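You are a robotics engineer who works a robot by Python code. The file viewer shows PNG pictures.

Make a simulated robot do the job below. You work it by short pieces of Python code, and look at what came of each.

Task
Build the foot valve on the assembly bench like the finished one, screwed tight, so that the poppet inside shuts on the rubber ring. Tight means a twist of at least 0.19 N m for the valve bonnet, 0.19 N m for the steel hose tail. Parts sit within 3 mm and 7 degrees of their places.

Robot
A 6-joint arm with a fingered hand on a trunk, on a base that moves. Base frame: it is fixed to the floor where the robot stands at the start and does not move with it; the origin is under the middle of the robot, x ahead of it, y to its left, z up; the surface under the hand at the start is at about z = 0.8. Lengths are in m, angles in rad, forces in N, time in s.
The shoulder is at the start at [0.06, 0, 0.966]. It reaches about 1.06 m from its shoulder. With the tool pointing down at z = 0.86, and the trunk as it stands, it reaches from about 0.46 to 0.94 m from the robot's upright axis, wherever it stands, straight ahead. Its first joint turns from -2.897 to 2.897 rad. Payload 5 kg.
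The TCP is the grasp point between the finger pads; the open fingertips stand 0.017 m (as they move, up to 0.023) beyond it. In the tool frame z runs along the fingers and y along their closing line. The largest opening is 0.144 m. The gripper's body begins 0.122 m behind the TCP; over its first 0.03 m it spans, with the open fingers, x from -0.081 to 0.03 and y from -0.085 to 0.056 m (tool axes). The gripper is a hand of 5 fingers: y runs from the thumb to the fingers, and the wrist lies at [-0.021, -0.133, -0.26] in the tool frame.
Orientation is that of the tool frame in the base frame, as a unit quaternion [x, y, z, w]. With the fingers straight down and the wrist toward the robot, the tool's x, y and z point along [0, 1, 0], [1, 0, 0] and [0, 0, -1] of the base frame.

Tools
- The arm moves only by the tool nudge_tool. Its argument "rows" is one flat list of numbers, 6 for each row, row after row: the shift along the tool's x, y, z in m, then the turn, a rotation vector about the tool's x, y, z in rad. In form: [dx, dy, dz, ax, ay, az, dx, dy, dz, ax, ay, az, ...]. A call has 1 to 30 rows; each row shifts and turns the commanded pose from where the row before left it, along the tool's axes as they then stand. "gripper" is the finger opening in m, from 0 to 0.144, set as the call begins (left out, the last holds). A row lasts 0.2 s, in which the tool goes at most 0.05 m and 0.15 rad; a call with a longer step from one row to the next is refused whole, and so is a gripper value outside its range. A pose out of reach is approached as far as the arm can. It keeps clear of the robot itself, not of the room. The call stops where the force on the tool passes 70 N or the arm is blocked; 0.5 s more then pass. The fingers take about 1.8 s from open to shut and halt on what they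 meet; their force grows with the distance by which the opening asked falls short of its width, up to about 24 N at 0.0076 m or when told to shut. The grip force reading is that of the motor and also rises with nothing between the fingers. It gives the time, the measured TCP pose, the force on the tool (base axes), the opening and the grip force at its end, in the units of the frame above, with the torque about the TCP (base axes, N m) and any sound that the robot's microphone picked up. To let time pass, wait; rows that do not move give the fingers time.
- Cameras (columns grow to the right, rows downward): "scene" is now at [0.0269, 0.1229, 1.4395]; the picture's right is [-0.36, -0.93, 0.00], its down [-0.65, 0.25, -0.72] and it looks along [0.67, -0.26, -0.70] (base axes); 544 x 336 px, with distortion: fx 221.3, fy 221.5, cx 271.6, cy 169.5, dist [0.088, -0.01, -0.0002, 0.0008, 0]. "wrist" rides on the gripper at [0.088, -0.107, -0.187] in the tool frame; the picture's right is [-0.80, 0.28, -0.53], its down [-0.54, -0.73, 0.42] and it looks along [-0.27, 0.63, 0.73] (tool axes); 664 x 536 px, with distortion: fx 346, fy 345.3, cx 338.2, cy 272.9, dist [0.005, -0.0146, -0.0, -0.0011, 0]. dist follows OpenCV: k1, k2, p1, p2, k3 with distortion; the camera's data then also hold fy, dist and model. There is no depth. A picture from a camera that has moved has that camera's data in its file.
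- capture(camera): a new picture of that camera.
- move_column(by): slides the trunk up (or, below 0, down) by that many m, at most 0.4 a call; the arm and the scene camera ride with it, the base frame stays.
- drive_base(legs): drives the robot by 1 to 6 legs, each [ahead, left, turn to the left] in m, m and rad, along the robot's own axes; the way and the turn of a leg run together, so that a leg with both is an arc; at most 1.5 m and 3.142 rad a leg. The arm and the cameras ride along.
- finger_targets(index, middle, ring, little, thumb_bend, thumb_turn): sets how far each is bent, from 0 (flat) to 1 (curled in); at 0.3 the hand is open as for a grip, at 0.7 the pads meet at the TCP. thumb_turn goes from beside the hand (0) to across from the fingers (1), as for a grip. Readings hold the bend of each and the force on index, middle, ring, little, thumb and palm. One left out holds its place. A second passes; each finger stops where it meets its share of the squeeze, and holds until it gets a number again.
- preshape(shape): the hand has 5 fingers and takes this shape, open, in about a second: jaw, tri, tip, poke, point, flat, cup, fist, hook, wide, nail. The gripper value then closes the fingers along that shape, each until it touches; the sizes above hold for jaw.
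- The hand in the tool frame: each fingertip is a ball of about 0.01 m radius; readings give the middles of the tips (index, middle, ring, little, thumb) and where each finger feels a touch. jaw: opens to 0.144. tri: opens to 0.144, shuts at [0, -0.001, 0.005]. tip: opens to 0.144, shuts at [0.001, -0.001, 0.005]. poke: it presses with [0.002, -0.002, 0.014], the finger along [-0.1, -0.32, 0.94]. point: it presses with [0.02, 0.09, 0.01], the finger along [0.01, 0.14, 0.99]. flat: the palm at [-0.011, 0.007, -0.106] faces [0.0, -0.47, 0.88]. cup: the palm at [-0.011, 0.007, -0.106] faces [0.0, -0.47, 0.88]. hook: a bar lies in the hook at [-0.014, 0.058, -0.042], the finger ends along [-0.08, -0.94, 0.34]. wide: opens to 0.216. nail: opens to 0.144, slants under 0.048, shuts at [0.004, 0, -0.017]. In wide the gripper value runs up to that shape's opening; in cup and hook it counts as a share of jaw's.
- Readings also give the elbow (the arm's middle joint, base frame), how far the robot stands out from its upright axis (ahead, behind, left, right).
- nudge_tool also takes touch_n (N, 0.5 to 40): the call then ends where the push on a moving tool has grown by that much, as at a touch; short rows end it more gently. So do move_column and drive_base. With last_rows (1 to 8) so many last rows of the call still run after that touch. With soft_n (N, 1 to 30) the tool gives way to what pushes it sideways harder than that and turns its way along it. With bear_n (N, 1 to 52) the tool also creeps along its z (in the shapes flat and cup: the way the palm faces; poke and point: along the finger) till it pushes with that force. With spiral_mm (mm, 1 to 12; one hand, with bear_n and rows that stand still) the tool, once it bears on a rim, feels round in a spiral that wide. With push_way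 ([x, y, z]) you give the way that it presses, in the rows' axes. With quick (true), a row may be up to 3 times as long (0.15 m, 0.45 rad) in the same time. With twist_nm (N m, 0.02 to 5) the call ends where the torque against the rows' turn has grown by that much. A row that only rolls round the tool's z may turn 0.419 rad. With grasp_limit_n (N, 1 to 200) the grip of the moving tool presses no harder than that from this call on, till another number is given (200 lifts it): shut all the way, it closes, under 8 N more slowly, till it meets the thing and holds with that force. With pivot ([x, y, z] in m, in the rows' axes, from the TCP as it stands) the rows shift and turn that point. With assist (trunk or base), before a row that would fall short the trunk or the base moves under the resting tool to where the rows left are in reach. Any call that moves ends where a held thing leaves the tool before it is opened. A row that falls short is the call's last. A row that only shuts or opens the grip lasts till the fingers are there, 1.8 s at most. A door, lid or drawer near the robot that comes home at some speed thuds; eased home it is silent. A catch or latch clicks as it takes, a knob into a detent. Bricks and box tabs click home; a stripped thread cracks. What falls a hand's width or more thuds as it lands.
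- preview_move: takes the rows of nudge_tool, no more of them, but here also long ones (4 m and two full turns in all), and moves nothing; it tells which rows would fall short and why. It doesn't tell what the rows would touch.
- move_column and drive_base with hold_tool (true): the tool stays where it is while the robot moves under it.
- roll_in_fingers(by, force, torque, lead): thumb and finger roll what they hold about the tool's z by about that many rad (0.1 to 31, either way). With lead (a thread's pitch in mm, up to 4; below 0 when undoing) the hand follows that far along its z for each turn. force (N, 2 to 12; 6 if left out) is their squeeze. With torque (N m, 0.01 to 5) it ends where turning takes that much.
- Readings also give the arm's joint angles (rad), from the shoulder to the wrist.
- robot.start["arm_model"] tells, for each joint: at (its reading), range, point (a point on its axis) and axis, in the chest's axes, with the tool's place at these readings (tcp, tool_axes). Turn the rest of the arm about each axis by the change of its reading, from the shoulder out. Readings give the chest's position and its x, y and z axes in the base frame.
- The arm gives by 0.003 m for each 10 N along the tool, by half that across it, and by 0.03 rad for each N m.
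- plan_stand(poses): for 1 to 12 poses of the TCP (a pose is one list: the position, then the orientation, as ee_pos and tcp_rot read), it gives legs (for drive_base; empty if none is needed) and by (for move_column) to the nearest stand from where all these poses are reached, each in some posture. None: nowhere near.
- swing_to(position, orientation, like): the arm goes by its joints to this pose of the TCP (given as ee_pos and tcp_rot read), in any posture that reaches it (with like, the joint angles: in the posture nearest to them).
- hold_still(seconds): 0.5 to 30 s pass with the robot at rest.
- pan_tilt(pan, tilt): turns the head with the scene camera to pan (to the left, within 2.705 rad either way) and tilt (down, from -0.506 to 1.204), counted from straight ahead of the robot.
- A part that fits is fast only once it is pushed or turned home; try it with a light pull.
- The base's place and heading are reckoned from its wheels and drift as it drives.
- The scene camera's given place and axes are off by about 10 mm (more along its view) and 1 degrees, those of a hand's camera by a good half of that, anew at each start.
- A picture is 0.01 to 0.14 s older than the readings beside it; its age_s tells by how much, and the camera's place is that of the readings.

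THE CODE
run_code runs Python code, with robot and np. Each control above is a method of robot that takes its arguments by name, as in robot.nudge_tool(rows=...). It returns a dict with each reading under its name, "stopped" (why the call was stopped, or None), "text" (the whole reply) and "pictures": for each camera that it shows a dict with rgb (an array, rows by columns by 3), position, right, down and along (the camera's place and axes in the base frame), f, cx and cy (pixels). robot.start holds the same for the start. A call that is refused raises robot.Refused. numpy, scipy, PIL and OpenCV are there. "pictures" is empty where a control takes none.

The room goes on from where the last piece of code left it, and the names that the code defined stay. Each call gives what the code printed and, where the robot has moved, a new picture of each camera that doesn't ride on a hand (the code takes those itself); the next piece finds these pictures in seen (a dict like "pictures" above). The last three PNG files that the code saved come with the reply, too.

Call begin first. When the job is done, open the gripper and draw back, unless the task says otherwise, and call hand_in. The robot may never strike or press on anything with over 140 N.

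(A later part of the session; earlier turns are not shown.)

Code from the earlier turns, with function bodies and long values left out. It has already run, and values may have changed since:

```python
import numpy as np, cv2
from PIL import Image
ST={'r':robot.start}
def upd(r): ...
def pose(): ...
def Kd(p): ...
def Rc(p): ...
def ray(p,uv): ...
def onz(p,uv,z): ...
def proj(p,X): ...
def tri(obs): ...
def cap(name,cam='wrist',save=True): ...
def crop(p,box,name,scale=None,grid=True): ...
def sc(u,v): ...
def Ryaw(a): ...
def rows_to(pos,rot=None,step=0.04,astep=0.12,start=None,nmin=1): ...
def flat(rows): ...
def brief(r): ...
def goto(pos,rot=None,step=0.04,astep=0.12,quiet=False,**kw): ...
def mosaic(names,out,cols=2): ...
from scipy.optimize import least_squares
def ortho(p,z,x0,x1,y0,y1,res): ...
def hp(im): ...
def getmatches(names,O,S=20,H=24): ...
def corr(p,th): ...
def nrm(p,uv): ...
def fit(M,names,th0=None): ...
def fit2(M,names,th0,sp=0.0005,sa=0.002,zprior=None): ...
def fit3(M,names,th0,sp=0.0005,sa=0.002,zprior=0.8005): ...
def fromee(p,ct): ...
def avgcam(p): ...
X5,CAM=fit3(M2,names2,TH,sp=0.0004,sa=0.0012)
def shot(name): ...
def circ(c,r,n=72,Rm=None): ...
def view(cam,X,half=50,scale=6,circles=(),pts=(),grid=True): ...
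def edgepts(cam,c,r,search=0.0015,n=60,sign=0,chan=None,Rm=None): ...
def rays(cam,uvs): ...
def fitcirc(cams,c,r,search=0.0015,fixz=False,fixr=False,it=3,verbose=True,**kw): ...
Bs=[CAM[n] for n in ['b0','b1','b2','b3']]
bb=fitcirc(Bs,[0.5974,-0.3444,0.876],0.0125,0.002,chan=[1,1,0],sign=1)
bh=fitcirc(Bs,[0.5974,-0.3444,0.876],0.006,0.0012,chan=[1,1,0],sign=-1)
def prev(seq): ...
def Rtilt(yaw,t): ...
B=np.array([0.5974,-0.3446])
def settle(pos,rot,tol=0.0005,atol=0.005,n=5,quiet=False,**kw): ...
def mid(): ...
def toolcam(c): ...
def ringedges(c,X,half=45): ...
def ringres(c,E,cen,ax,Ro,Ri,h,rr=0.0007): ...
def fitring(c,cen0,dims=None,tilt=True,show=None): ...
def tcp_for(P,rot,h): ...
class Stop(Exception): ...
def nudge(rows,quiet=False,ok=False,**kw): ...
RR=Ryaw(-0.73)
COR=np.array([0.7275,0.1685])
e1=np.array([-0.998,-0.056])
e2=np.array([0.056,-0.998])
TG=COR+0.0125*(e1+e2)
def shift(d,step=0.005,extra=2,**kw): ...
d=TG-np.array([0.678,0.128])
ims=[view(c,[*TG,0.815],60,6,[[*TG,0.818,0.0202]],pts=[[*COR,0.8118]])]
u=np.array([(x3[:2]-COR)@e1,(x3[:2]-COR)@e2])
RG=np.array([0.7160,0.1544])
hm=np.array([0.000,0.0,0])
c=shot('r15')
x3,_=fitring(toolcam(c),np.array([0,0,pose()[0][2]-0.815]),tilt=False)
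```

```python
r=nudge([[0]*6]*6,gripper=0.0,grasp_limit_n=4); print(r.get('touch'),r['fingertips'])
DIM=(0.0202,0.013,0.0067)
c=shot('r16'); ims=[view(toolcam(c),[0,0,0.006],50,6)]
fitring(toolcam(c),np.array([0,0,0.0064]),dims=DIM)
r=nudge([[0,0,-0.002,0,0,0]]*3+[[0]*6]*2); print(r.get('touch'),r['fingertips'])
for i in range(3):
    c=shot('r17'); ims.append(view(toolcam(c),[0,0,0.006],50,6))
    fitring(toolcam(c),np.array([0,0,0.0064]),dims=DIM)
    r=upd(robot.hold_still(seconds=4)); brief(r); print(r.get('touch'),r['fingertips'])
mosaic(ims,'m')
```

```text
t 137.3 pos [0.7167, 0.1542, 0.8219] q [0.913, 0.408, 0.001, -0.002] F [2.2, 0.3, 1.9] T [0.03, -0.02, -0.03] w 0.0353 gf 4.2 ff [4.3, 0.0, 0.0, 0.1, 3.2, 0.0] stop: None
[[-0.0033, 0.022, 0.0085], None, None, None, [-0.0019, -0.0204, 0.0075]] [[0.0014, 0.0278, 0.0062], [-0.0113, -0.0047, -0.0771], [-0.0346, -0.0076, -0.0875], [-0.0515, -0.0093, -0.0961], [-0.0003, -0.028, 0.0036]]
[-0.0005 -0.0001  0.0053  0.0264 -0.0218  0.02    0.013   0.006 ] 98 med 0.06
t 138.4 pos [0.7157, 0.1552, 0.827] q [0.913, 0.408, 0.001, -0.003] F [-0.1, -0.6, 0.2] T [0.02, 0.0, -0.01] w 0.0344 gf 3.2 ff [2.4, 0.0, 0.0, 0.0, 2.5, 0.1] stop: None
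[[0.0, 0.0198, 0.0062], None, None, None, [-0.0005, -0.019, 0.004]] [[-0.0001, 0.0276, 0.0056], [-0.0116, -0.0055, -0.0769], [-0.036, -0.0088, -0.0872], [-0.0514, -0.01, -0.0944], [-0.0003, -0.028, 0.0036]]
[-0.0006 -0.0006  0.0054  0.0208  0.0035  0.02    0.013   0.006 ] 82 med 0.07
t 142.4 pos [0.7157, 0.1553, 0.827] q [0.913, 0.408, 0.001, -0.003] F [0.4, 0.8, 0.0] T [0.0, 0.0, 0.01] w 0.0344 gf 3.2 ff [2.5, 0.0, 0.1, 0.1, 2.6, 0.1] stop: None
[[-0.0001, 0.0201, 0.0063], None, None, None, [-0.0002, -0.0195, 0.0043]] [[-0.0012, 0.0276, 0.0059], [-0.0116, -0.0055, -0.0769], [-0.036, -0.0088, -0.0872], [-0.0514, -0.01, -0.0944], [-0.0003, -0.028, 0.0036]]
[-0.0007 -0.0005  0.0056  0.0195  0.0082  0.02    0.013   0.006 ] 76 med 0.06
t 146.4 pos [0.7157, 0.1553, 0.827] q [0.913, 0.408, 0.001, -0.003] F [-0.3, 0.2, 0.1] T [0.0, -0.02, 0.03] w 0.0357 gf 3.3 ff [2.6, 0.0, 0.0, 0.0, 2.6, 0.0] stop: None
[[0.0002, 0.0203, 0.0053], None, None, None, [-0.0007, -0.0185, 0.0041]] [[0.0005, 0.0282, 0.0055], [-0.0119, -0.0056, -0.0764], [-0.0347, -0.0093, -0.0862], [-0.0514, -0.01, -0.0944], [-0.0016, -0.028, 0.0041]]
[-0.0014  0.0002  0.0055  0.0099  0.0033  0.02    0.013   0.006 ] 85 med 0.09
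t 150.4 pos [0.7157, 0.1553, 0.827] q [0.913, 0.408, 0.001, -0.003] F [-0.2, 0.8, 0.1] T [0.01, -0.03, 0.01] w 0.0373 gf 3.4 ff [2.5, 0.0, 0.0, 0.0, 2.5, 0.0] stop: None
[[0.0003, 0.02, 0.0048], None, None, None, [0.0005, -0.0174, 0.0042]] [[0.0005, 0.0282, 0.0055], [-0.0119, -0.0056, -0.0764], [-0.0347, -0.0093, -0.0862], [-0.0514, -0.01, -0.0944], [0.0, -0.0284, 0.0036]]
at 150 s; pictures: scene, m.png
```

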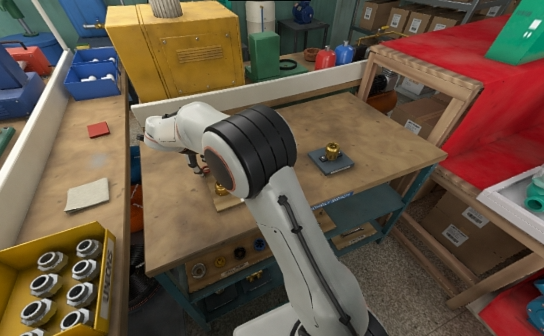

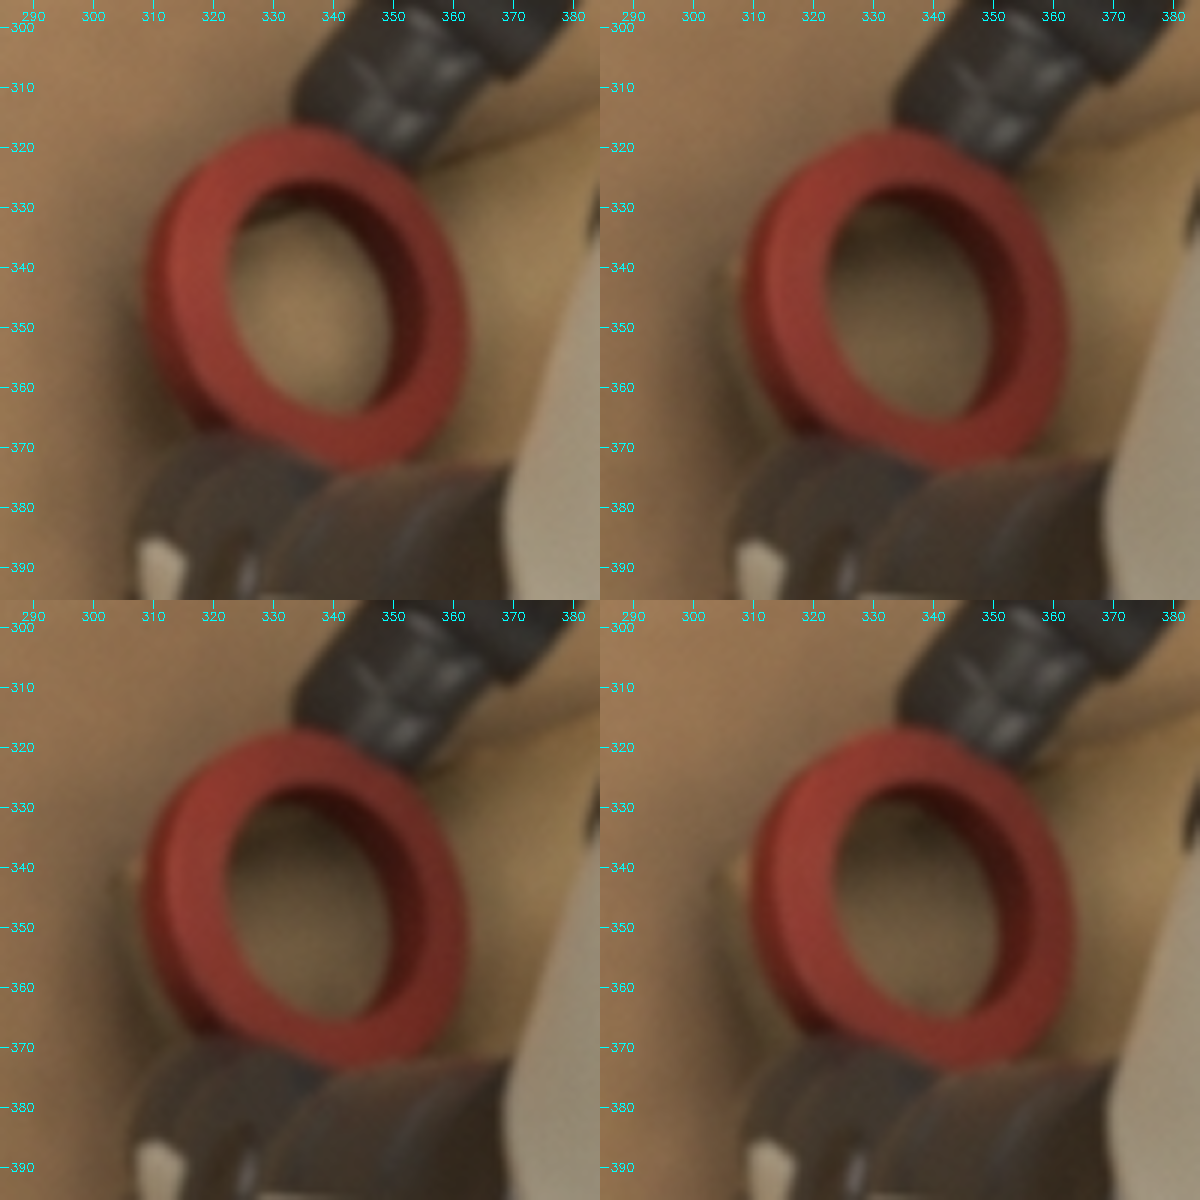

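```python
goto([0.715,0.155,0.92],RR,step=0.015); print(ST['r'].get('touch'))
goto([0.58,0.02,0.925],RR,step=0.02); print(ST['r'].get('touch'))
goto([0.575,-0.18,0.925],RR,step=0.02); print(ST['r'].get('touch'))
RB=Ryaw(-0.6)
goto([*B,0.925],RB,step=0.02); print(ST['r'].get('touch'))
nudge([[0]*6]*2)
c=shot('r18'); tc=toolcam(c)
x,E=fitring(tc,np.array([0,0,0.0055]),dims=DIM)
fitcirc([c],bb[:3],bb[3],0.0015,fixz=True,fixr=True,chan=[1,1,0],sign=1)
Image.fromarray(view(c,[*B,0.895],70,7,[bb,bh,[*B,0.881,0.0238]])).save('m.png')
print(ST['r']['joint angles'])
```

```text
t 152.3 pos [0.7162, 0.1555, 0.9214] q [0.913, 0.408, -0.002, 0.002] F [-0.1, -1.6, -0.4] T [0.0, 0.02, 0.01] w 0.0373 gf 3.0 ff [2.4, 0.0, 0.0, 0.0, 2.5, 0.0] stop: None
[[-0.0006, 0.0203, 0.0053], None, None, None, [0.0, -0.0179, 0.0041]]
t 154.8 pos [0.5769, 0.0187, 0.9249] q [0.912, 0.409, 0.0, 0.002] F [-0.6, 0.2, 0.8] T [0.01, -0.02, 0.0] w 0.0352 gf 2.7 ff [2.3, 0.0, 0.1, 0.0, 2.3, 0.1] stop: None
[[-0.001, 0.02, 0.0065], None, None, None, [0.0002, -0.0174, 0.0038]]
t 157.9 pos [0.5774, -0.178, 0.9227] q [0.912, 0.409, 0.0, 0.002] F [0.6, -0.8, 0.3] T [0.02, 0.01, 0.0] w 0.0357 gf 2.3 ff [2.9, 0.1, 0.0, 0.0, 2.9, 0.0] stop: None
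[[-0.0004, 0.0205, 0.0063], None, None, None, [0.0012, -0.0194, 0.0044]]
t 160.2 pos [0.5971, -0.3467, 0.9256] q [0.885, 0.465, 0.004, -0.003] F [1.2, 0.1, 0.8] T [-0.05, -0.01, 0.0] w 0.0355 gf 2.9 ff [4.0, 0.1, 0.0, 0.0, 4.0, 0.0] stop: None
[[0.0, 0.02, 0.0052], None, None, None, [0.0, -0.0187, 0.0038]]
t 160.7 pos [0.5973, -0.347, 0.9257] q [0.885, 0.465, 0.004, -0.001] F [-0.3, 0.6, -0.6] T [-0.03, -0.02, -0.01] w 0.0364 gf 2.5 ff [2.7, 0.1, 0.0, 0.1, 2.7, 0.0] stop: None
[-0.0003 -0.001   0.0044  0.0122 -0.006   0.02    0.013   0.006 ] 103 med 0.11
[ 0.5971 -0.3453  0.8777  0.0133] med 0.11 49
[0.611, 0.206, 0.0, 1.751, -0.14, 0.623, -0.176]
at 161 s; pictures: scene, m.png
```

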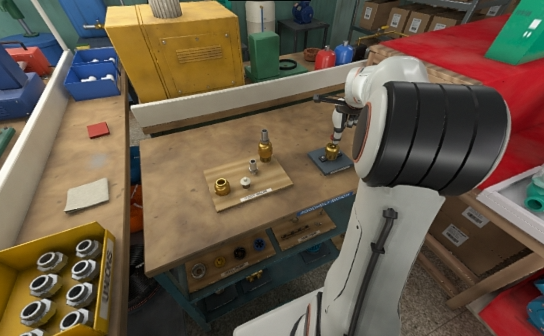

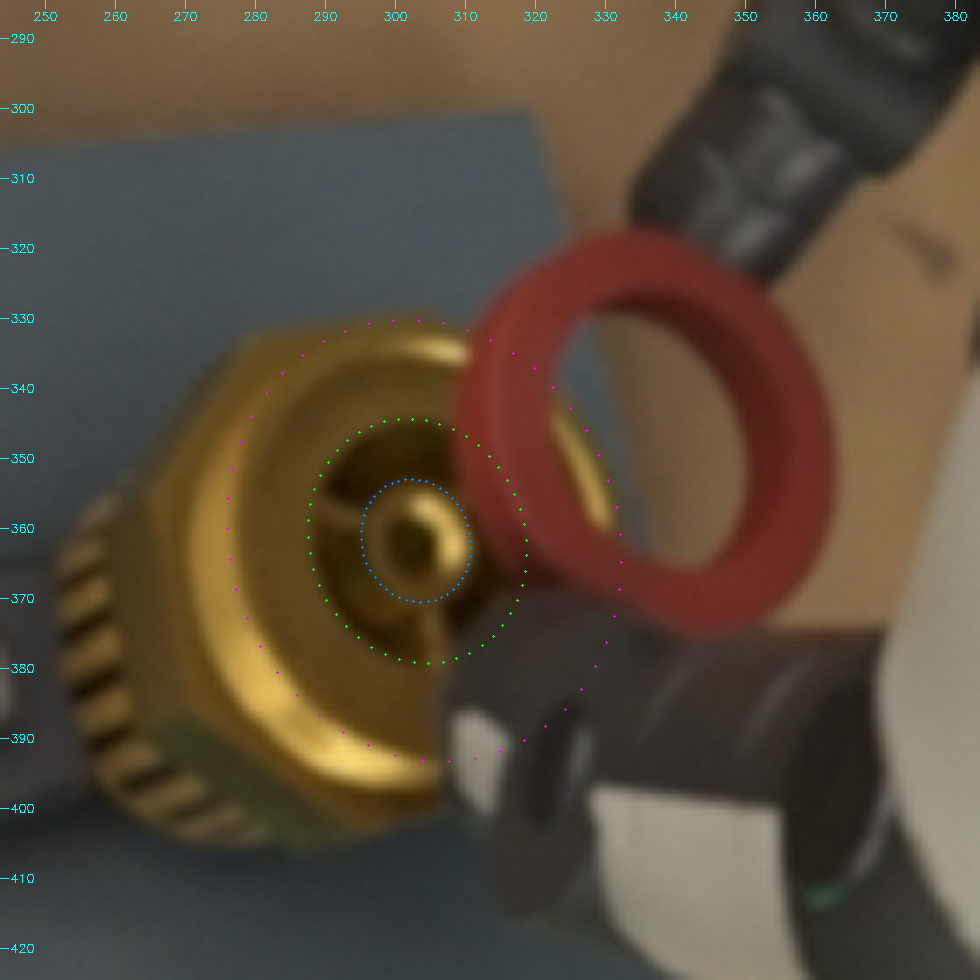

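```python
B=np.array([0.5973,-0.3448])
hold=np.array([-0.0007,-0.0004,0.0052])
goto(tcp_for([*B,0.900],RB,hold),RB,step=0.005)
settle(tcp_for([*B,0.8925],RB,hold),RB,tol=0.0006,n=4,touch_n=3)
c=shot('r19'); tc=toolcam(c)
x,E=fitring(tc,np.array([0,0,0.0052]),dims=DIM)
p0,r0=pose(); print('ring at',p0+r0.apply(x[:3]), 'B',B)
Image.fromarray(view(c,[*B,0.885],60,8,[bb,bh,[*B,0.8805,0.0225],[*B,0.870,0.0243]])).save('m.png')
print(ST['r'].get('touch'))
```

```text
t 162.1 pos [0.5979, -0.3439, 0.904] q [0.884, 0.468, 0.0, 0.0] F [0.1, -0.4, 0.1] T [0.0, 0.0, 0.0] w 0.0364 gf 2.9 ff [2.6, 0.0, 0.0, 0.0, 2.7, 0.1] stop: None
t 165.3 pos [0.5978, -0.3435, 0.8975] q [0.884, 0.467, -0.001, 0.0] F [-0.3, -0.3, 0.1] T [0.05, 0.02, 0.0] w 0.0364 gf 3.0 ff [2.7, 0.1, 0.0, 0.0, 2.6, 0.0] stop: None
  err mm [-0.2  0.9 -0.2] ang [ 0.0009 -0.0018 -0.0012] iters 3
[-0.0014  0.0006  0.0053  0.0711 -0.0617  0.02    0.013   0.006 ] 41 med 0.07
ring at [ 0.59754629 -0.34497869  0.8922219 ] B [ 0.5973 -0.3448]
[[-0.0002, 0.0203, 0.0047], None, None, None, [0.0001, -0.0185, 0.0037]]
at 165 s; pictures: scene, m.png
```

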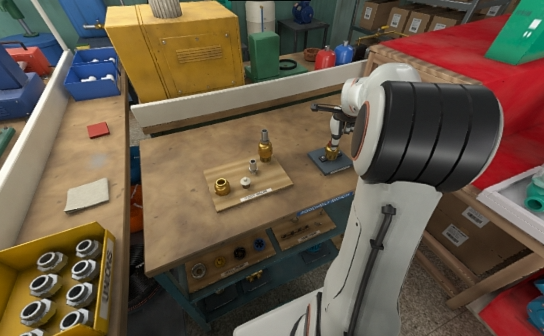

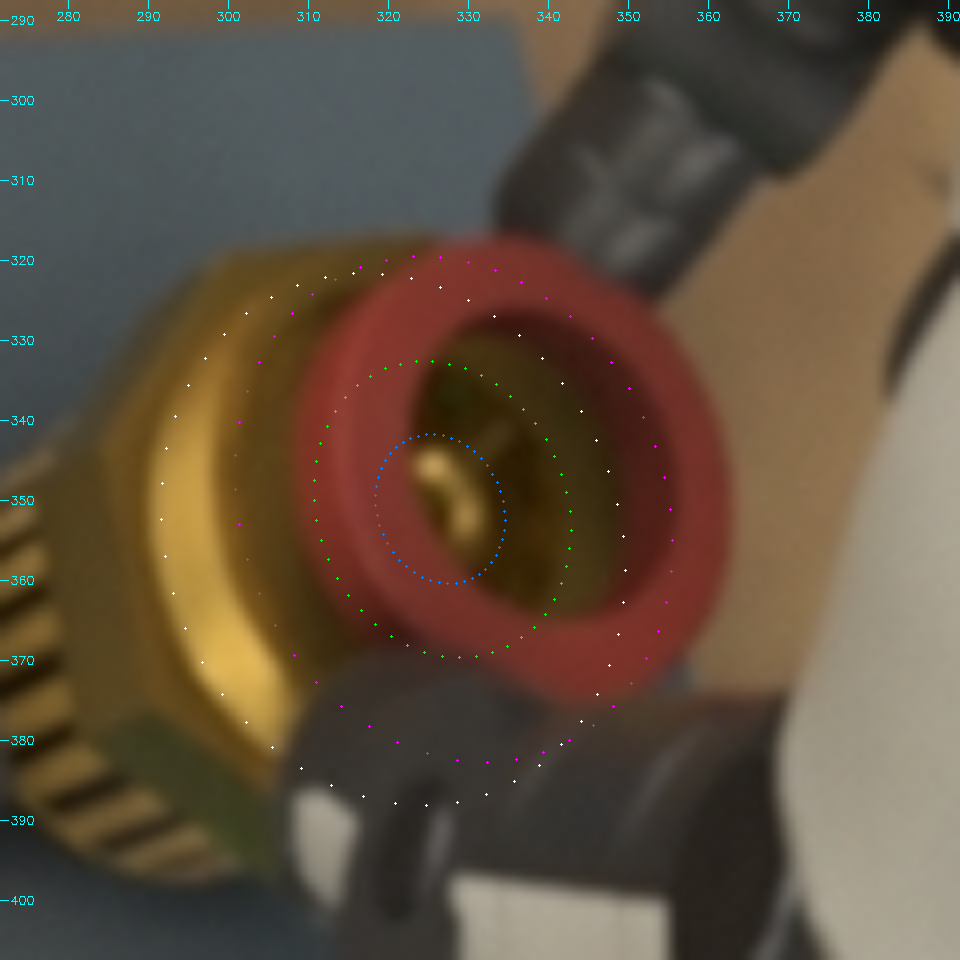

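```python
p0,r0=pose()
r=nudge(rows_to(p0+[0,-0.0008,-0.010],r0,step=0.0007),touch_n=2.0); print(r.get('touch'),r['fingertips'])
c=shot('r20'); tc=toolcam(c)
p0,r0=pose(); print('ring at',p0+r0.apply(hold), 'B',B)
Image.fromarray(view(c,[*B,0.885],60,8,[bb,bh,[*B,0.8805,0.0225],[*B,0.870,0.0243]])).save('m.png')
```

```text
t 167.4 pos [0.5963, -0.3431, 0.8963] q [0.884, 0.467, -0.001, 0.0] F [0.7, 0.4, 1.7] T [-0.01, -0.04, -0.01] w 0.0352 gf 2.9 ff [4.1, 0.0, 0.1, 0.1, 2.9, 0.1] stop: stopped in row 8: the force on the tool changed by as much as was asked; the commanded pose now lies on the row's line, as far along as the tool got
[[-0.0004, 0.0211, 0.0083], None, None, None, [0.0006, -0.0185, 0.0039]] [[-0.0007, 0.0276, 0.0042], [-0.0121, -0.0048, -0.0755], [-0.0352, -0.0078, -0.0875], [-0.0503, -0.0102, -0.0951], [0.0001, -0.0283, 0.0043]]
ring at [ 0.59556585 -0.34345763  0.89110162] B [ 0.5973 -0.3448]
at 167 s; pictures: scene, m.png
```

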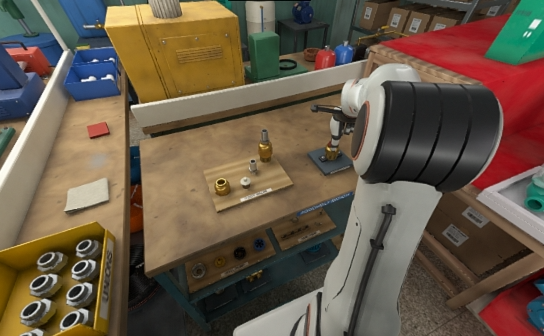

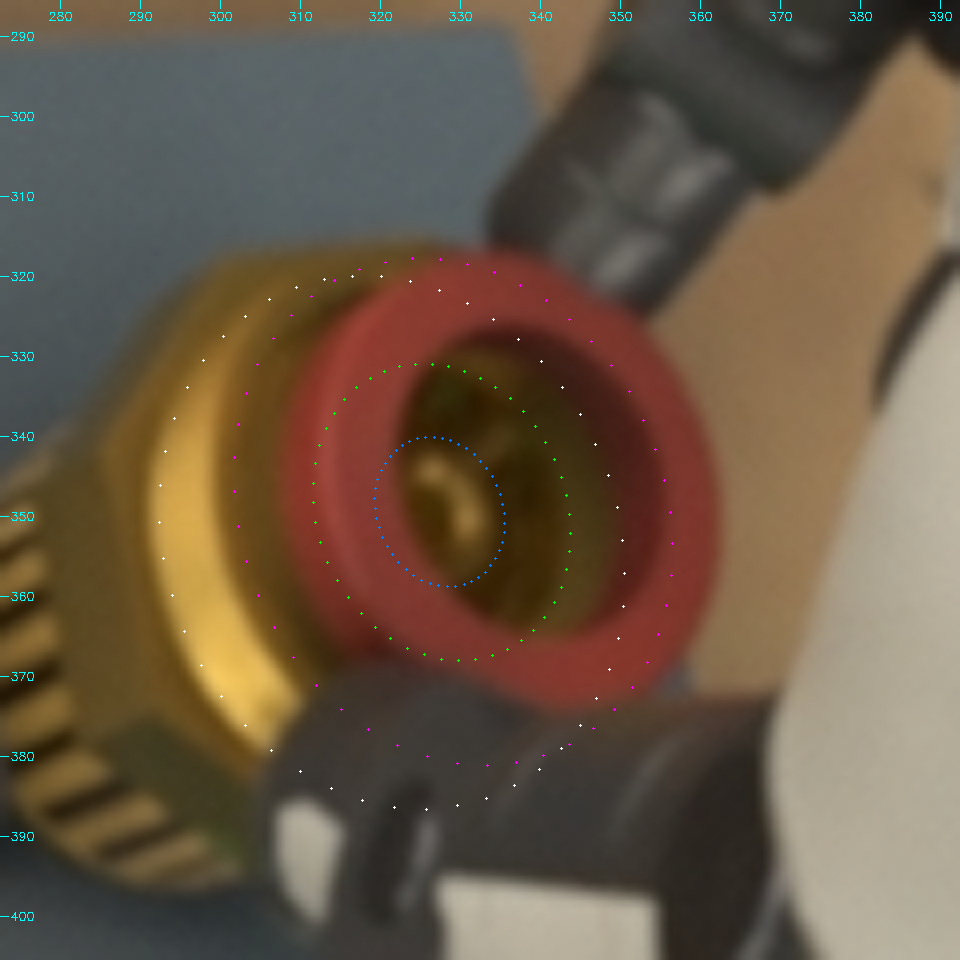

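```python
def ringerr():
    p0,r0=pose(); e=np.array([*B,0])-(p0+r0.apply(hold)); e[2]=0; print('   err',np.round(e*1000,1),ST['r'].get('touch')); return e
e=ringerr()
shift(e,step=0.001); e=ringerr()
p0,r0=pose()
r=nudge(rows_to(p0+e+[0,0,-0.004],r0,step=0.0005),touch_n=2.0); e=ringerr()
if np.linalg.norm(e)>0.0007:
    shift(e,step=0.001); e=ringerr()
c=shot('r21'); tc=toolcam(c)
Image.fromarray(view(c,[*B,0.885],60,8,[bb,bh,[*B,0.8805,0.0225],[*B,pose()[0][2]-0.0052+0.003,0.0202]])).save('m.png')
```

```text
err [ 1.7 -1.3  0. ] [[-0.0004, 0.0211, 0.0083], None, None, None, [0.0006, -0.0185, 0.0039]]
t 168.7 pos [0.5977, -0.3434, 0.8952] q [0.884, 0.467, -0.001, 0.0] F [-0.1, -0.6, 0.0] T [-0.01, 0.0, 0.0] w 0.0351 gf 2.9 ff [3.3, 0.0, 0.0, 0.1, 2.9, 0.0] stop: None
   err [ 0.3 -1.   0. ] [[0.0003, 0.0198, 0.0063], None, None, None, [0.0001, -0.0191, 0.0048]]
t 170.9 pos [0.5996, -0.3462, 0.8948] q [0.884, 0.467, -0.001, -0.001] F [0.6, 1.3, 1.2] T [0.0, 0.04, 0.02] w 0.0354 gf 2.2 ff [3.2, 0.0, 0.0, 0.1, 3.6, 0.0] stop: stopped in row 8: the force on the tool changed by as much as was asked; the commanded pose now lies on the row's line, as far along as the tool got
   err [-1.6  1.7  0. ] [[0.0001, 0.0201, 0.0067], None, None, None, [-0.0001, -0.0204, 0.0062]]
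t 172.0 pos [0.5986, -0.3436, 0.8949] q [0.884, 0.467, -0.001, 0.001] F [0.6, -1.3, 1.2] T [-0.03, -0.05, 0.0] w 0.0357 gf 3.1 ff [4.3, 0.0, 0.0, 0.1, 2.6, 0.1] stop: None
   err [-0.6 -0.8  0. ] [[0.0002, 0.0221, 0.0088], None, None, None, [0.0002, -0.019, 0.0054]]
at 172 s; pictures: scene, m.png
```

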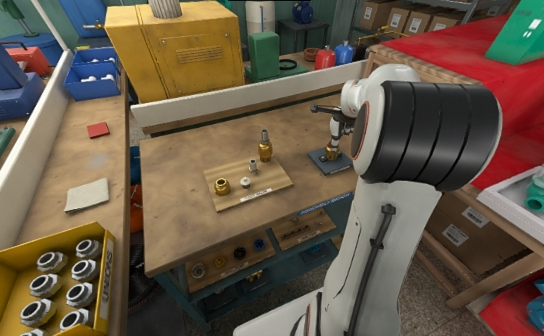

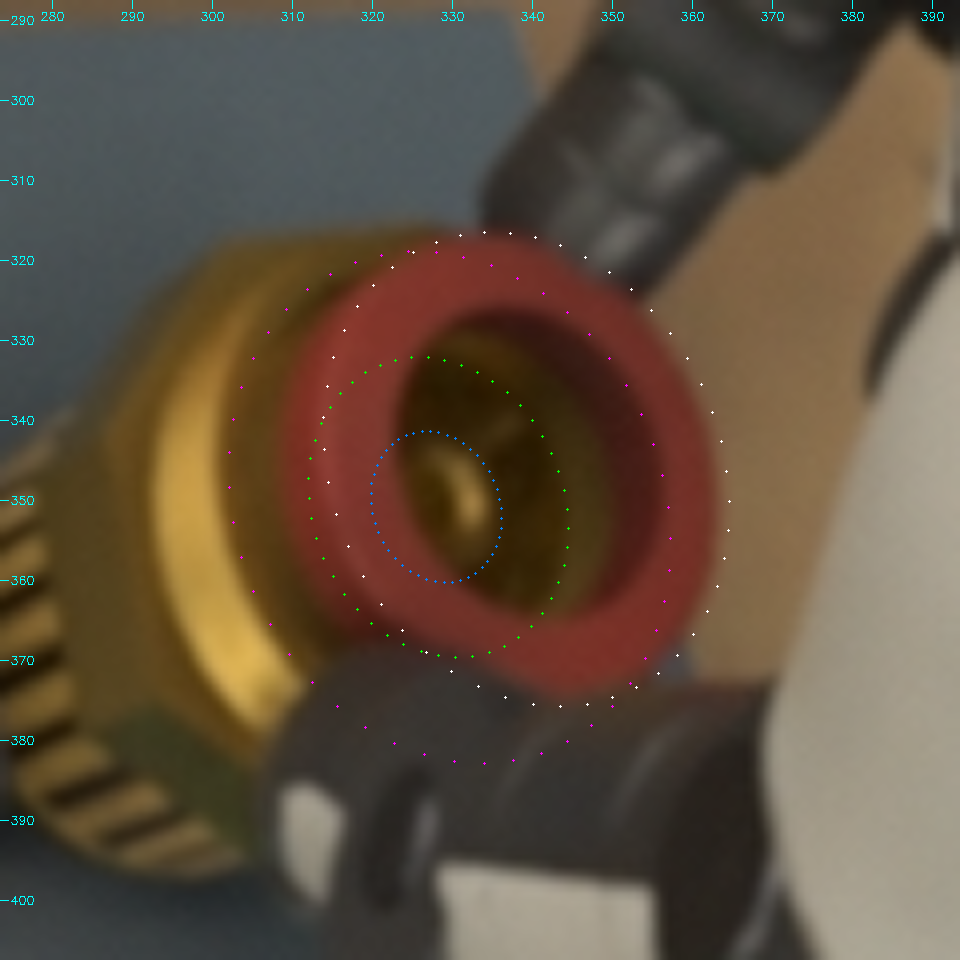

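```python
shift([-0.0006,-0.0007,0],step=0.001); e=ringerr()
r=nudge([[0]*6]*3,gripper=0.046)
c=shot('r22')
ims=[view(c,[*B,0.885],60,6,[[*B,0.8835,0.0202],[*B,0.8835,0.013]])]
shift([0,0,0.04],step=0.008)
c=shot('r23')
ims.append(view(c,[*B,0.885],60,6,[[*B,0.8835,0.0202],[*B,0.8835,0.013]]))
mosaic(ims,'m')
```

```text
t 173.0 pos [0.5966, -0.3445, 0.895] q [0.884, 0.467, 0.0, 0.0] F [0.9, -0.1, 2.6] T [-0.05, -0.05, 0.02] w 0.0354 gf 4.1 ff [5.6, 0.1, 0.1, 0.0, 3.7, 0.0] stop: None
   err [1.4 0.1 0. ] [[0.0005, 0.0216, 0.0096], None, None, None, [0.0003, -0.0197, 0.0053]]
t 174.9 pos [0.5964, -0.3438, 0.8941] q [0.884, 0.467, -0.001, 0.0] F [-0.1, 0.7, -0.3] T [-0.01, -0.01, 0.03] w 0.0454 gf 0.1 ff [0.1, 0.1, 0.1, 0.0, 0.1, 0.0] stop: None
t 176.7 pos [0.5971, -0.344, 0.936] q [0.884, 0.467, -0.001, 0.0] F [0.4, 0.0, 0.1] T [-0.05, 0.0, 0.01] w 0.0454 gf 0.1 ff [0.0, 0.1, 0.0, 0.1, 0.0, 0.0] stop: None
at 177 s; pictures: scene, m.png
```

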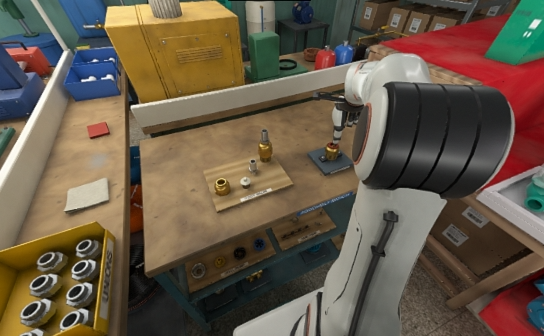

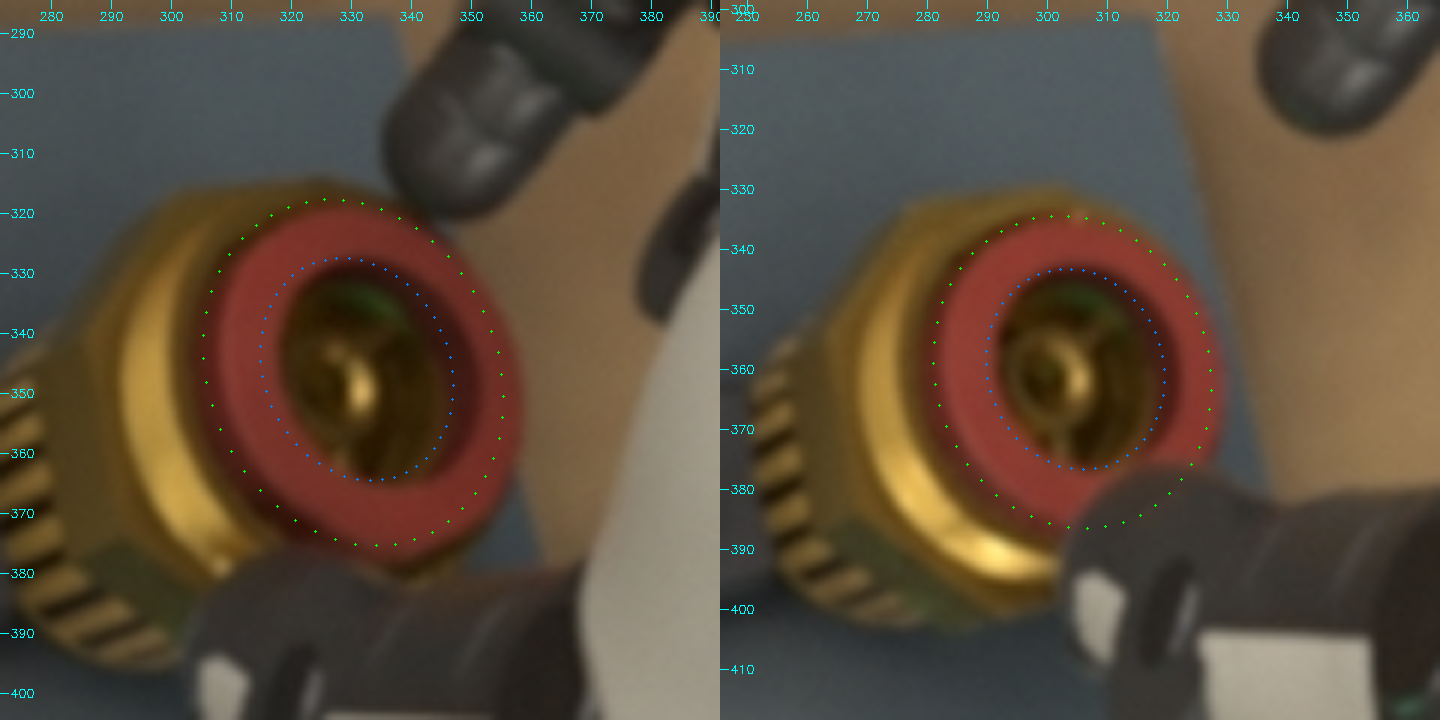

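```python
goto([0.66,-0.40,0.94],Ryaw(0.0)); nudge([[0]*6]*2,quiet=True); shot('q1')
goto([0.57,-0.38,0.94],Ryaw(-1.4)); nudge([[0]*6]*2,quiet=True); shot('q2')
goto([0.50,-0.43,0.95],Rtilt(-0.2,0.4)); goto([0.50,-0.43,0.88],Rtilt(-0.2,0.4)); nudge([[0]*6]*2,quiet=True); shot('q3')
goto([0.50,-0.43,0.96],Rtilt(-0.2,0.4))
Q=[CAM[n] for n in ['q1','q2','q3','r23']]
mosaic([view(c,[*B,0.88],50,7,[[*B,0.8835,0.0202],[*B,0.8835,0.013]]) for c in Q],'m')
```

```text
t 178.2 pos [0.6615, -0.399, 0.939] q [0.705, 0.709, 0.001, 0.002] F [-0.3, -1.2, -0.3] T [0.02, -0.04, -0.01] w 0.0454 gf 0.0 ff [0.1, 0.1, 0.1, 0.0, 0.0, 0.0] stop: None
t 182.8 pos [0.5699, -0.3796, 0.9391] q [0.996, 0.084, 0.0, 0.001] F [1.1, 1.3, 0.3] T [0.0, 0.02, -0.03] w 0.0454 gf 0.1 ff [0.0, 0.1, 0.0, 0.0, 0.0, 0.0] stop: None
t 186.7 pos [0.501, -0.4316, 0.9505] q [0.76, 0.618, 0.127, 0.156] F [-0.3, 0.4, 0.6] T [0.0, 0.03, 0.02] w 0.0454 gf 0.0 ff [0.0, 0.1, 0.1, 0.1, 0.0, 0.0] stop: None
t 187.9 pos [0.5002, -0.4305, 0.8803] q [0.759, 0.622, 0.126, 0.149] F [0.7, -0.7, -0.2] T [0.04, 0.02, 0.02] w 0.0454 gf 0.0 ff [0.1, 0.1, 0.1, 0.0, 0.1, 0.0] stop: None
t 189.3 pos [0.4993, -0.4291, 0.9604] q [0.759, 0.621, 0.125, 0.152] F [1.0, -0.3, 0.0] T [-0.05, 0.01, 0.01] w 0.0454 gf 0.1 ff [0.0, 0.0, 0.1, 0.1, 0.1, 0.0] stop: None
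at 189 s; pictures: scene, m.png
```

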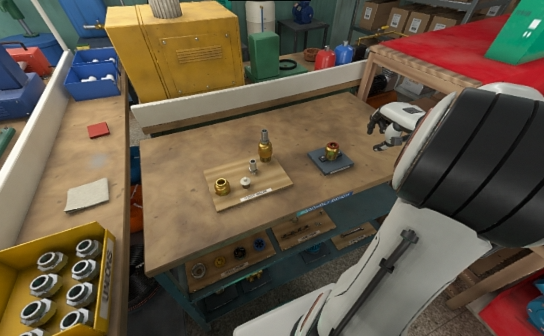

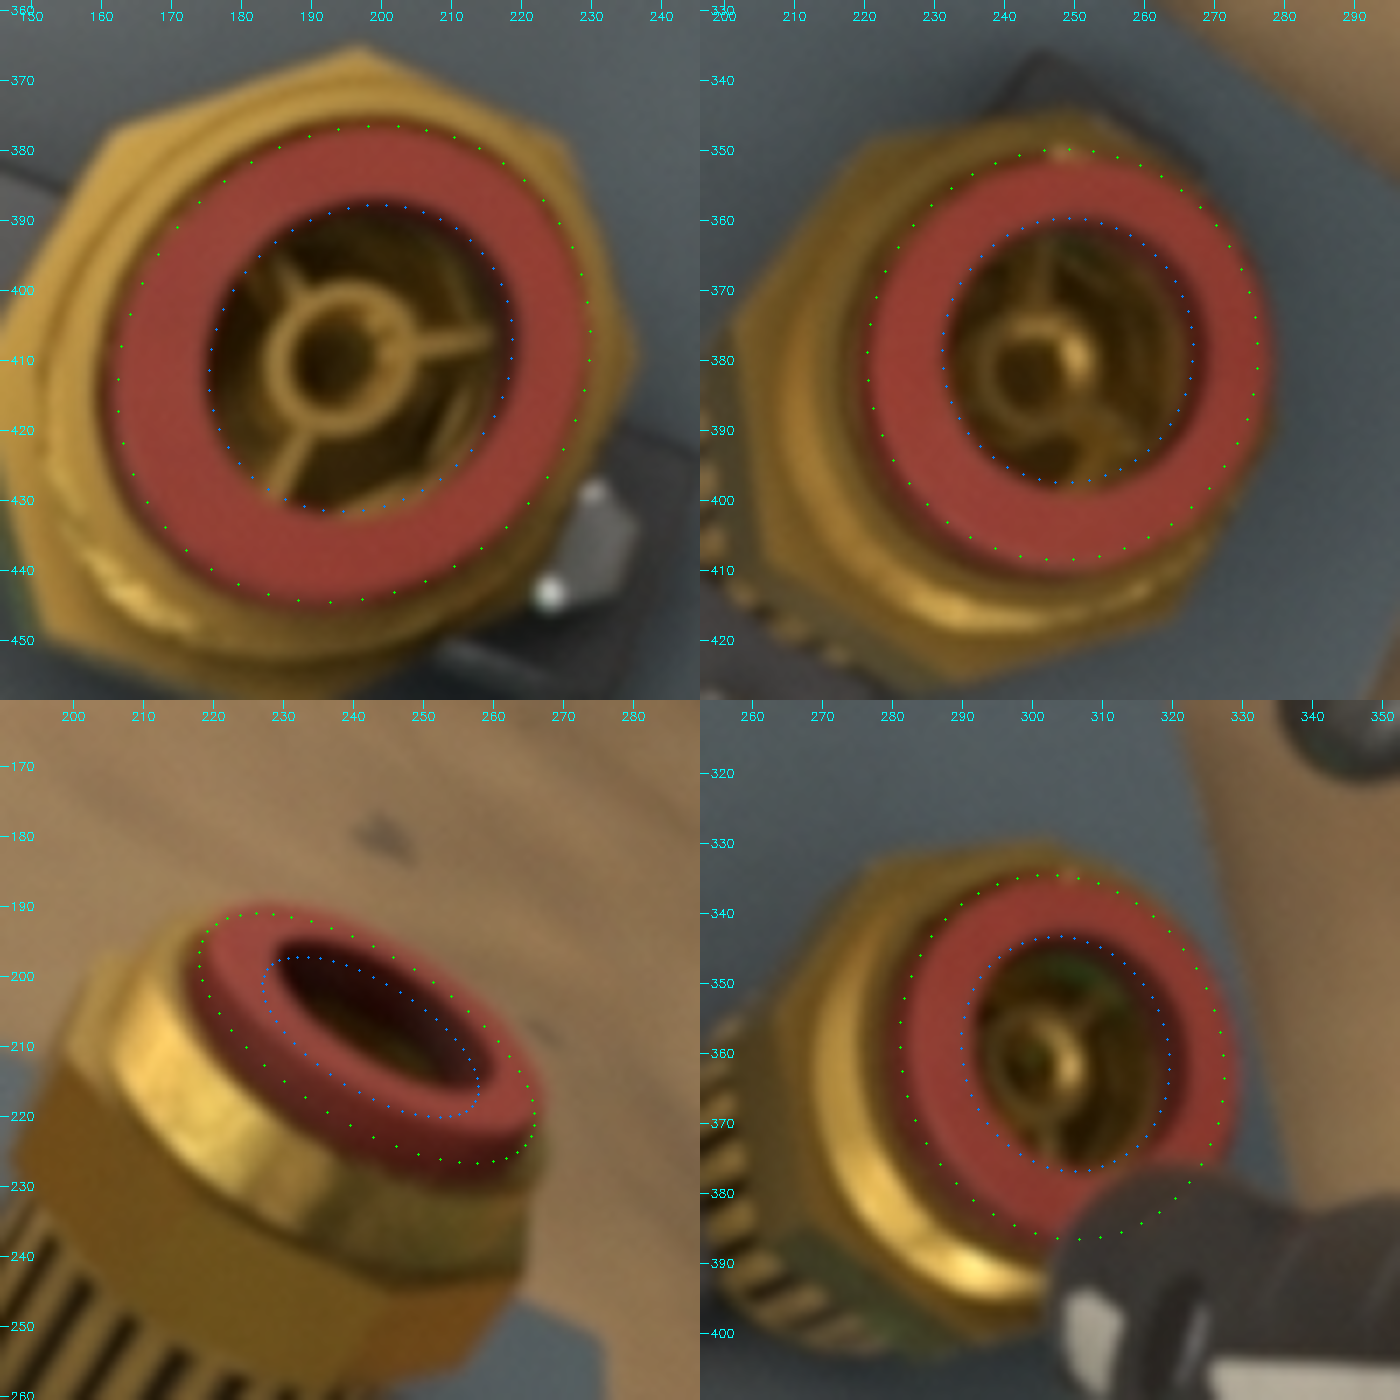

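```python
def fitcirc3(cams,c,r,search=0.0015,it=4,n0=(0,0),**kw):
    x=np.array(list(c)+[r,*n0],float)
    def nv(y):
        n=np.array([y[4],y[5],1.]); return n/np.linalg.norm(n)
    def RM(n):
        a=np.cross([0,1,0],n); a/=np.linalg.norm(a); return np.array([a,np.cross(n,a),n]).T
    for _ in range(it):
        E=[(cm,rays(cm,edgepts(cm,x[:3],x[3],search,Rm=RM(nv(x)),**kw))) for cm in cams]
        def res(y):
            o=[];n=nv(y)
            for cm,v in E:
                t=((y[:3]-cm['position'])@n)/(v@n); P=cm['position']+v*t[:,None]
                o.append((np.linalg.norm(P-y[:3],axis=1)-y[3])*1000)
            return np.concatenate(o)
        s=least_squares(res,x,loss='cauchy',f_scale=0.25,x_scale=[.001]*4+[.05]*2); x=s.x
    print(np.round(x,4),'med',round(float(np.median(np.abs(s.fun))),2),len(s.fun))
    return x,circ(x[:3],x[3],48,RM(nv(x)))
xo,Co=fitcirc3(Q,[*B,0.8858],0.0198,0.002,chan=[1,-1,0],sign=-1)
xi,Ci=fitcirc3(Q,[*B,0.8858],0.0133,0.002,chan=[1,-1,0],sign=1)
print('before: recess floor / rim')
Bs2=Bs+[CAM['bs']]
fitcirc(Bs2,bb[:3],bb[3],0.001,chan=[1,1,0],sign=1)
mosaic([view(c,[*B,0.88],40,8,[Co,Ci]) for c in Q[2:]]+[view(CAM['bs'],[*B,0.88],40,8,[[*B,0.8777,0.0207],[*B,0.8807,0.0222]]),view(CAM['r18'],[*B,0.88],40,8,[[*B,0.8777,0.0207],[*B,0.8807,0.0222]])],'m')
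```

```text
[ 0.5967 -0.344   0.8867  0.02    0.0467  0.026 ] med 0.27 233
[ 0.5968 -0.3443  0.8869  0.0132  0.0818  0.0164] med 0.28 240
before: recess floor / rim
[ 0.5974 -0.3444  0.879   0.0132] med 0.2 294
at 189 s; pictures: m.png
```

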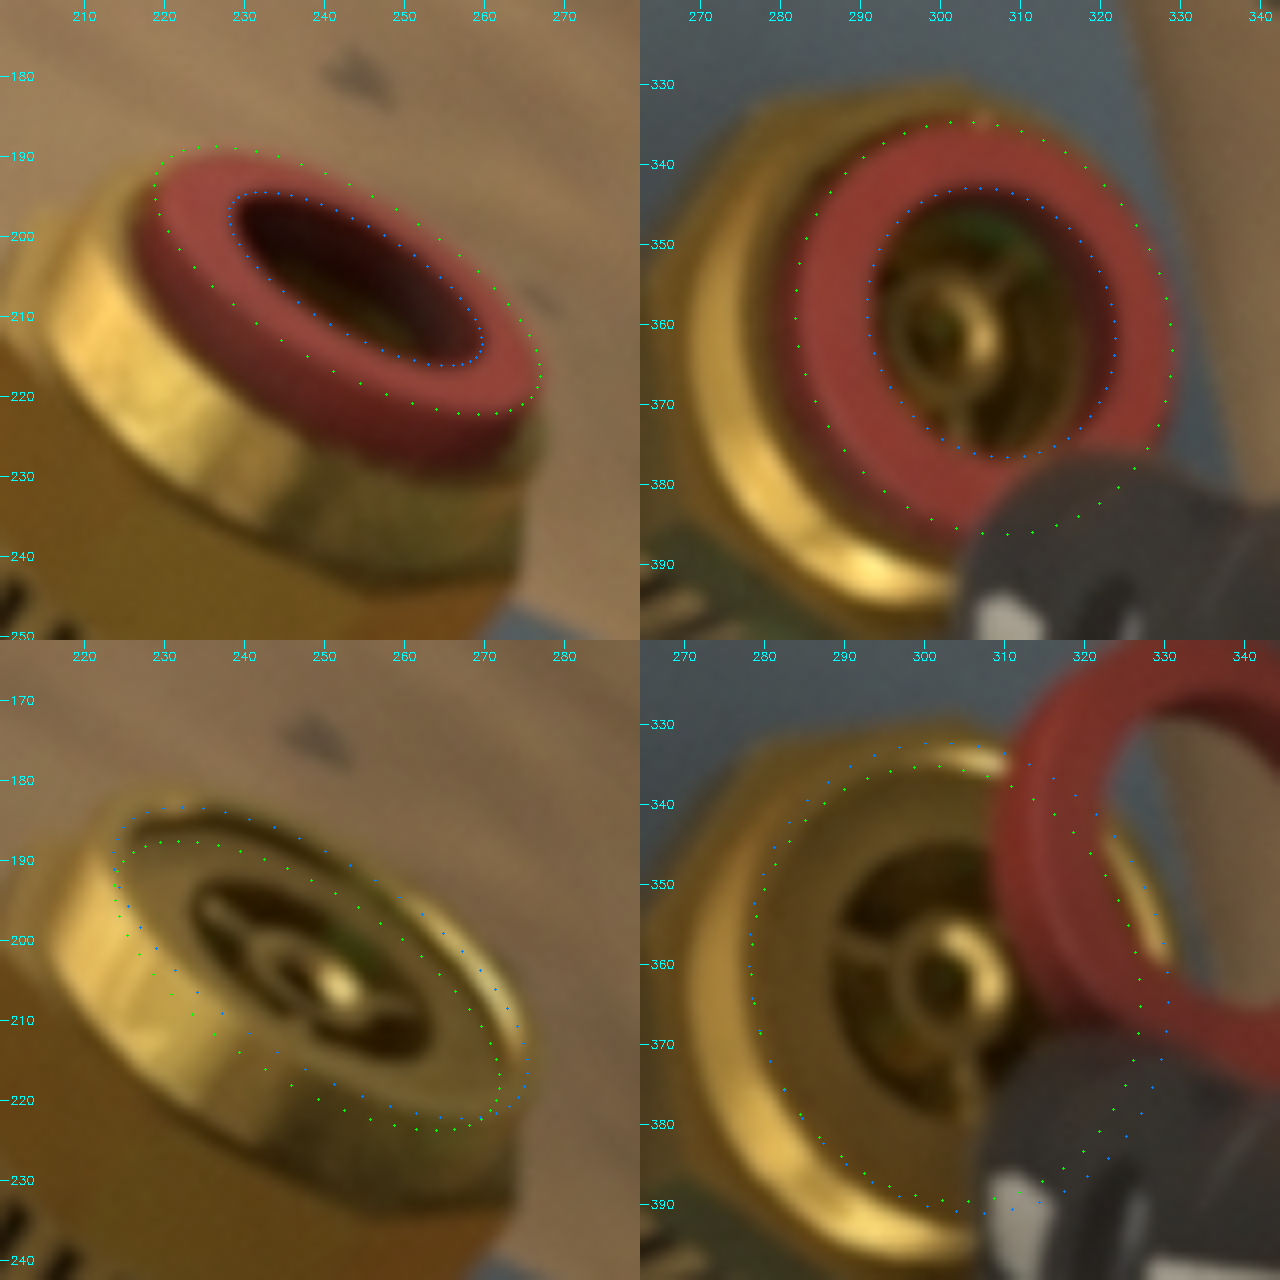

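```python
RN=Ryaw(-0.35)
goto([0.60,-0.35,0.95],RN,gripper=0.06)
nudge([[0]*6]*3); th=np.array(ST['r']['fingertips'][4]); print(th)
dirn=RN.apply([0,1,0])
start=np.array([*B,0.8935])-dirn*0.036
goto(tcp_for(start+[0,0,0.015],RN,th),RN,step=0.01)
settle(tcp_for(start,RN,th),RN,tol=0.0008,n=3,touch_n=3)
for i in range(14):
    r=shift(dirn*0.0008,step=0.001,extra=1,quiet=True)
    p0,r0=pose(); T=p0+r0.apply(r['fingertips'][4]); d=(np.array([*B,0])-T)@dirn
    print(i,np.round(T,4),round(d,4),r['finger forces'][4],r.get('touch'))
    if r['finger forces'][4]>0.8 or d<0.0265: break
c=shot('q4'); Image.fromarray(view(c,[*B,0.88],50,8,[[*B,0.8853,0.02],[*B,0.8853,0.0132]])).save('m.png')
```

```text
t 190.6 pos [0.602, -0.3501, 0.9496] q [0.819, 0.573, 0.0, 0.0] F [0.2, -0.5, -0.6] T [0.01, -0.01, 0.03] w 0.0583 gf 0.1 ff [0.1, 0.0, 0.0, 0.1, 0.0, 0.0] stop: None
t 191.3 pos [0.6019, -0.3503, 0.9497] q [0.819, 0.573, 0.001, 0.001] F [0.2, -0.7, -0.1] T [0.0, -0.02, -0.02] w 0.0583 gf 0.1 ff [0.0, 0.1, 0.0, 0.0, 0.0, 0.0] stop: None
[-0.0006 -0.0419  0.0041]
t 192.5 pos [0.6019, -0.3459, 0.914] q [0.819, 0.573, 0.001, 0.001] F [0.6, 0.0, -0.3] T [0.01, 0.01, 0.04] w 0.0583 gf 0.2 ff [0.0, 0.1, 0.1, 0.0, 0.0, 0.0] stop: None
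t 195.3 pos [0.6032, -0.3454, 0.896] q [0.819, 0.574, 0.001, 0.001] F [1.2, -0.3, 0.0] T [0.02, 0.0, 0.03] w 0.0583 gf 0.0 ff [0.0, 0.1, 0.1, 0.0, 0.0, 0.0] stop: None
  err mm [ 0.2  0.9 -1.6] ang [ 0.0005  0.0028 -0.0018] iters 2
0 [ 0.5647 -0.3328  0.8917] 0.0347 0.1 None
1 [ 0.565  -0.3334  0.8931] 0.0342 0.0 None
2 [ 0.5664 -0.3336  0.8915] 0.0329 0.1 None
3 [ 0.5686 -0.3328  0.8933] 0.0311 0.0 None
4 [ 0.5688 -0.3332  0.8924] 0.0307 0.0 None
5 [ 0.569  -0.3334  0.8916] 0.0305 0.1 None
6 [ 0.5691 -0.3334  0.8915] 0.0304 0.0 None
7 [ 0.5704 -0.3337  0.8918] 0.0291 0.1 None
8 [ 0.57   -0.3343  0.8933] 0.0292 0.1 None
9 [ 0.5733 -0.3347  0.8932] 0.026 0.5 [None, None, None, None, [-0.0022, -0.0342, 0.0114]]
at 200 s; pictures: scene, m.png
```

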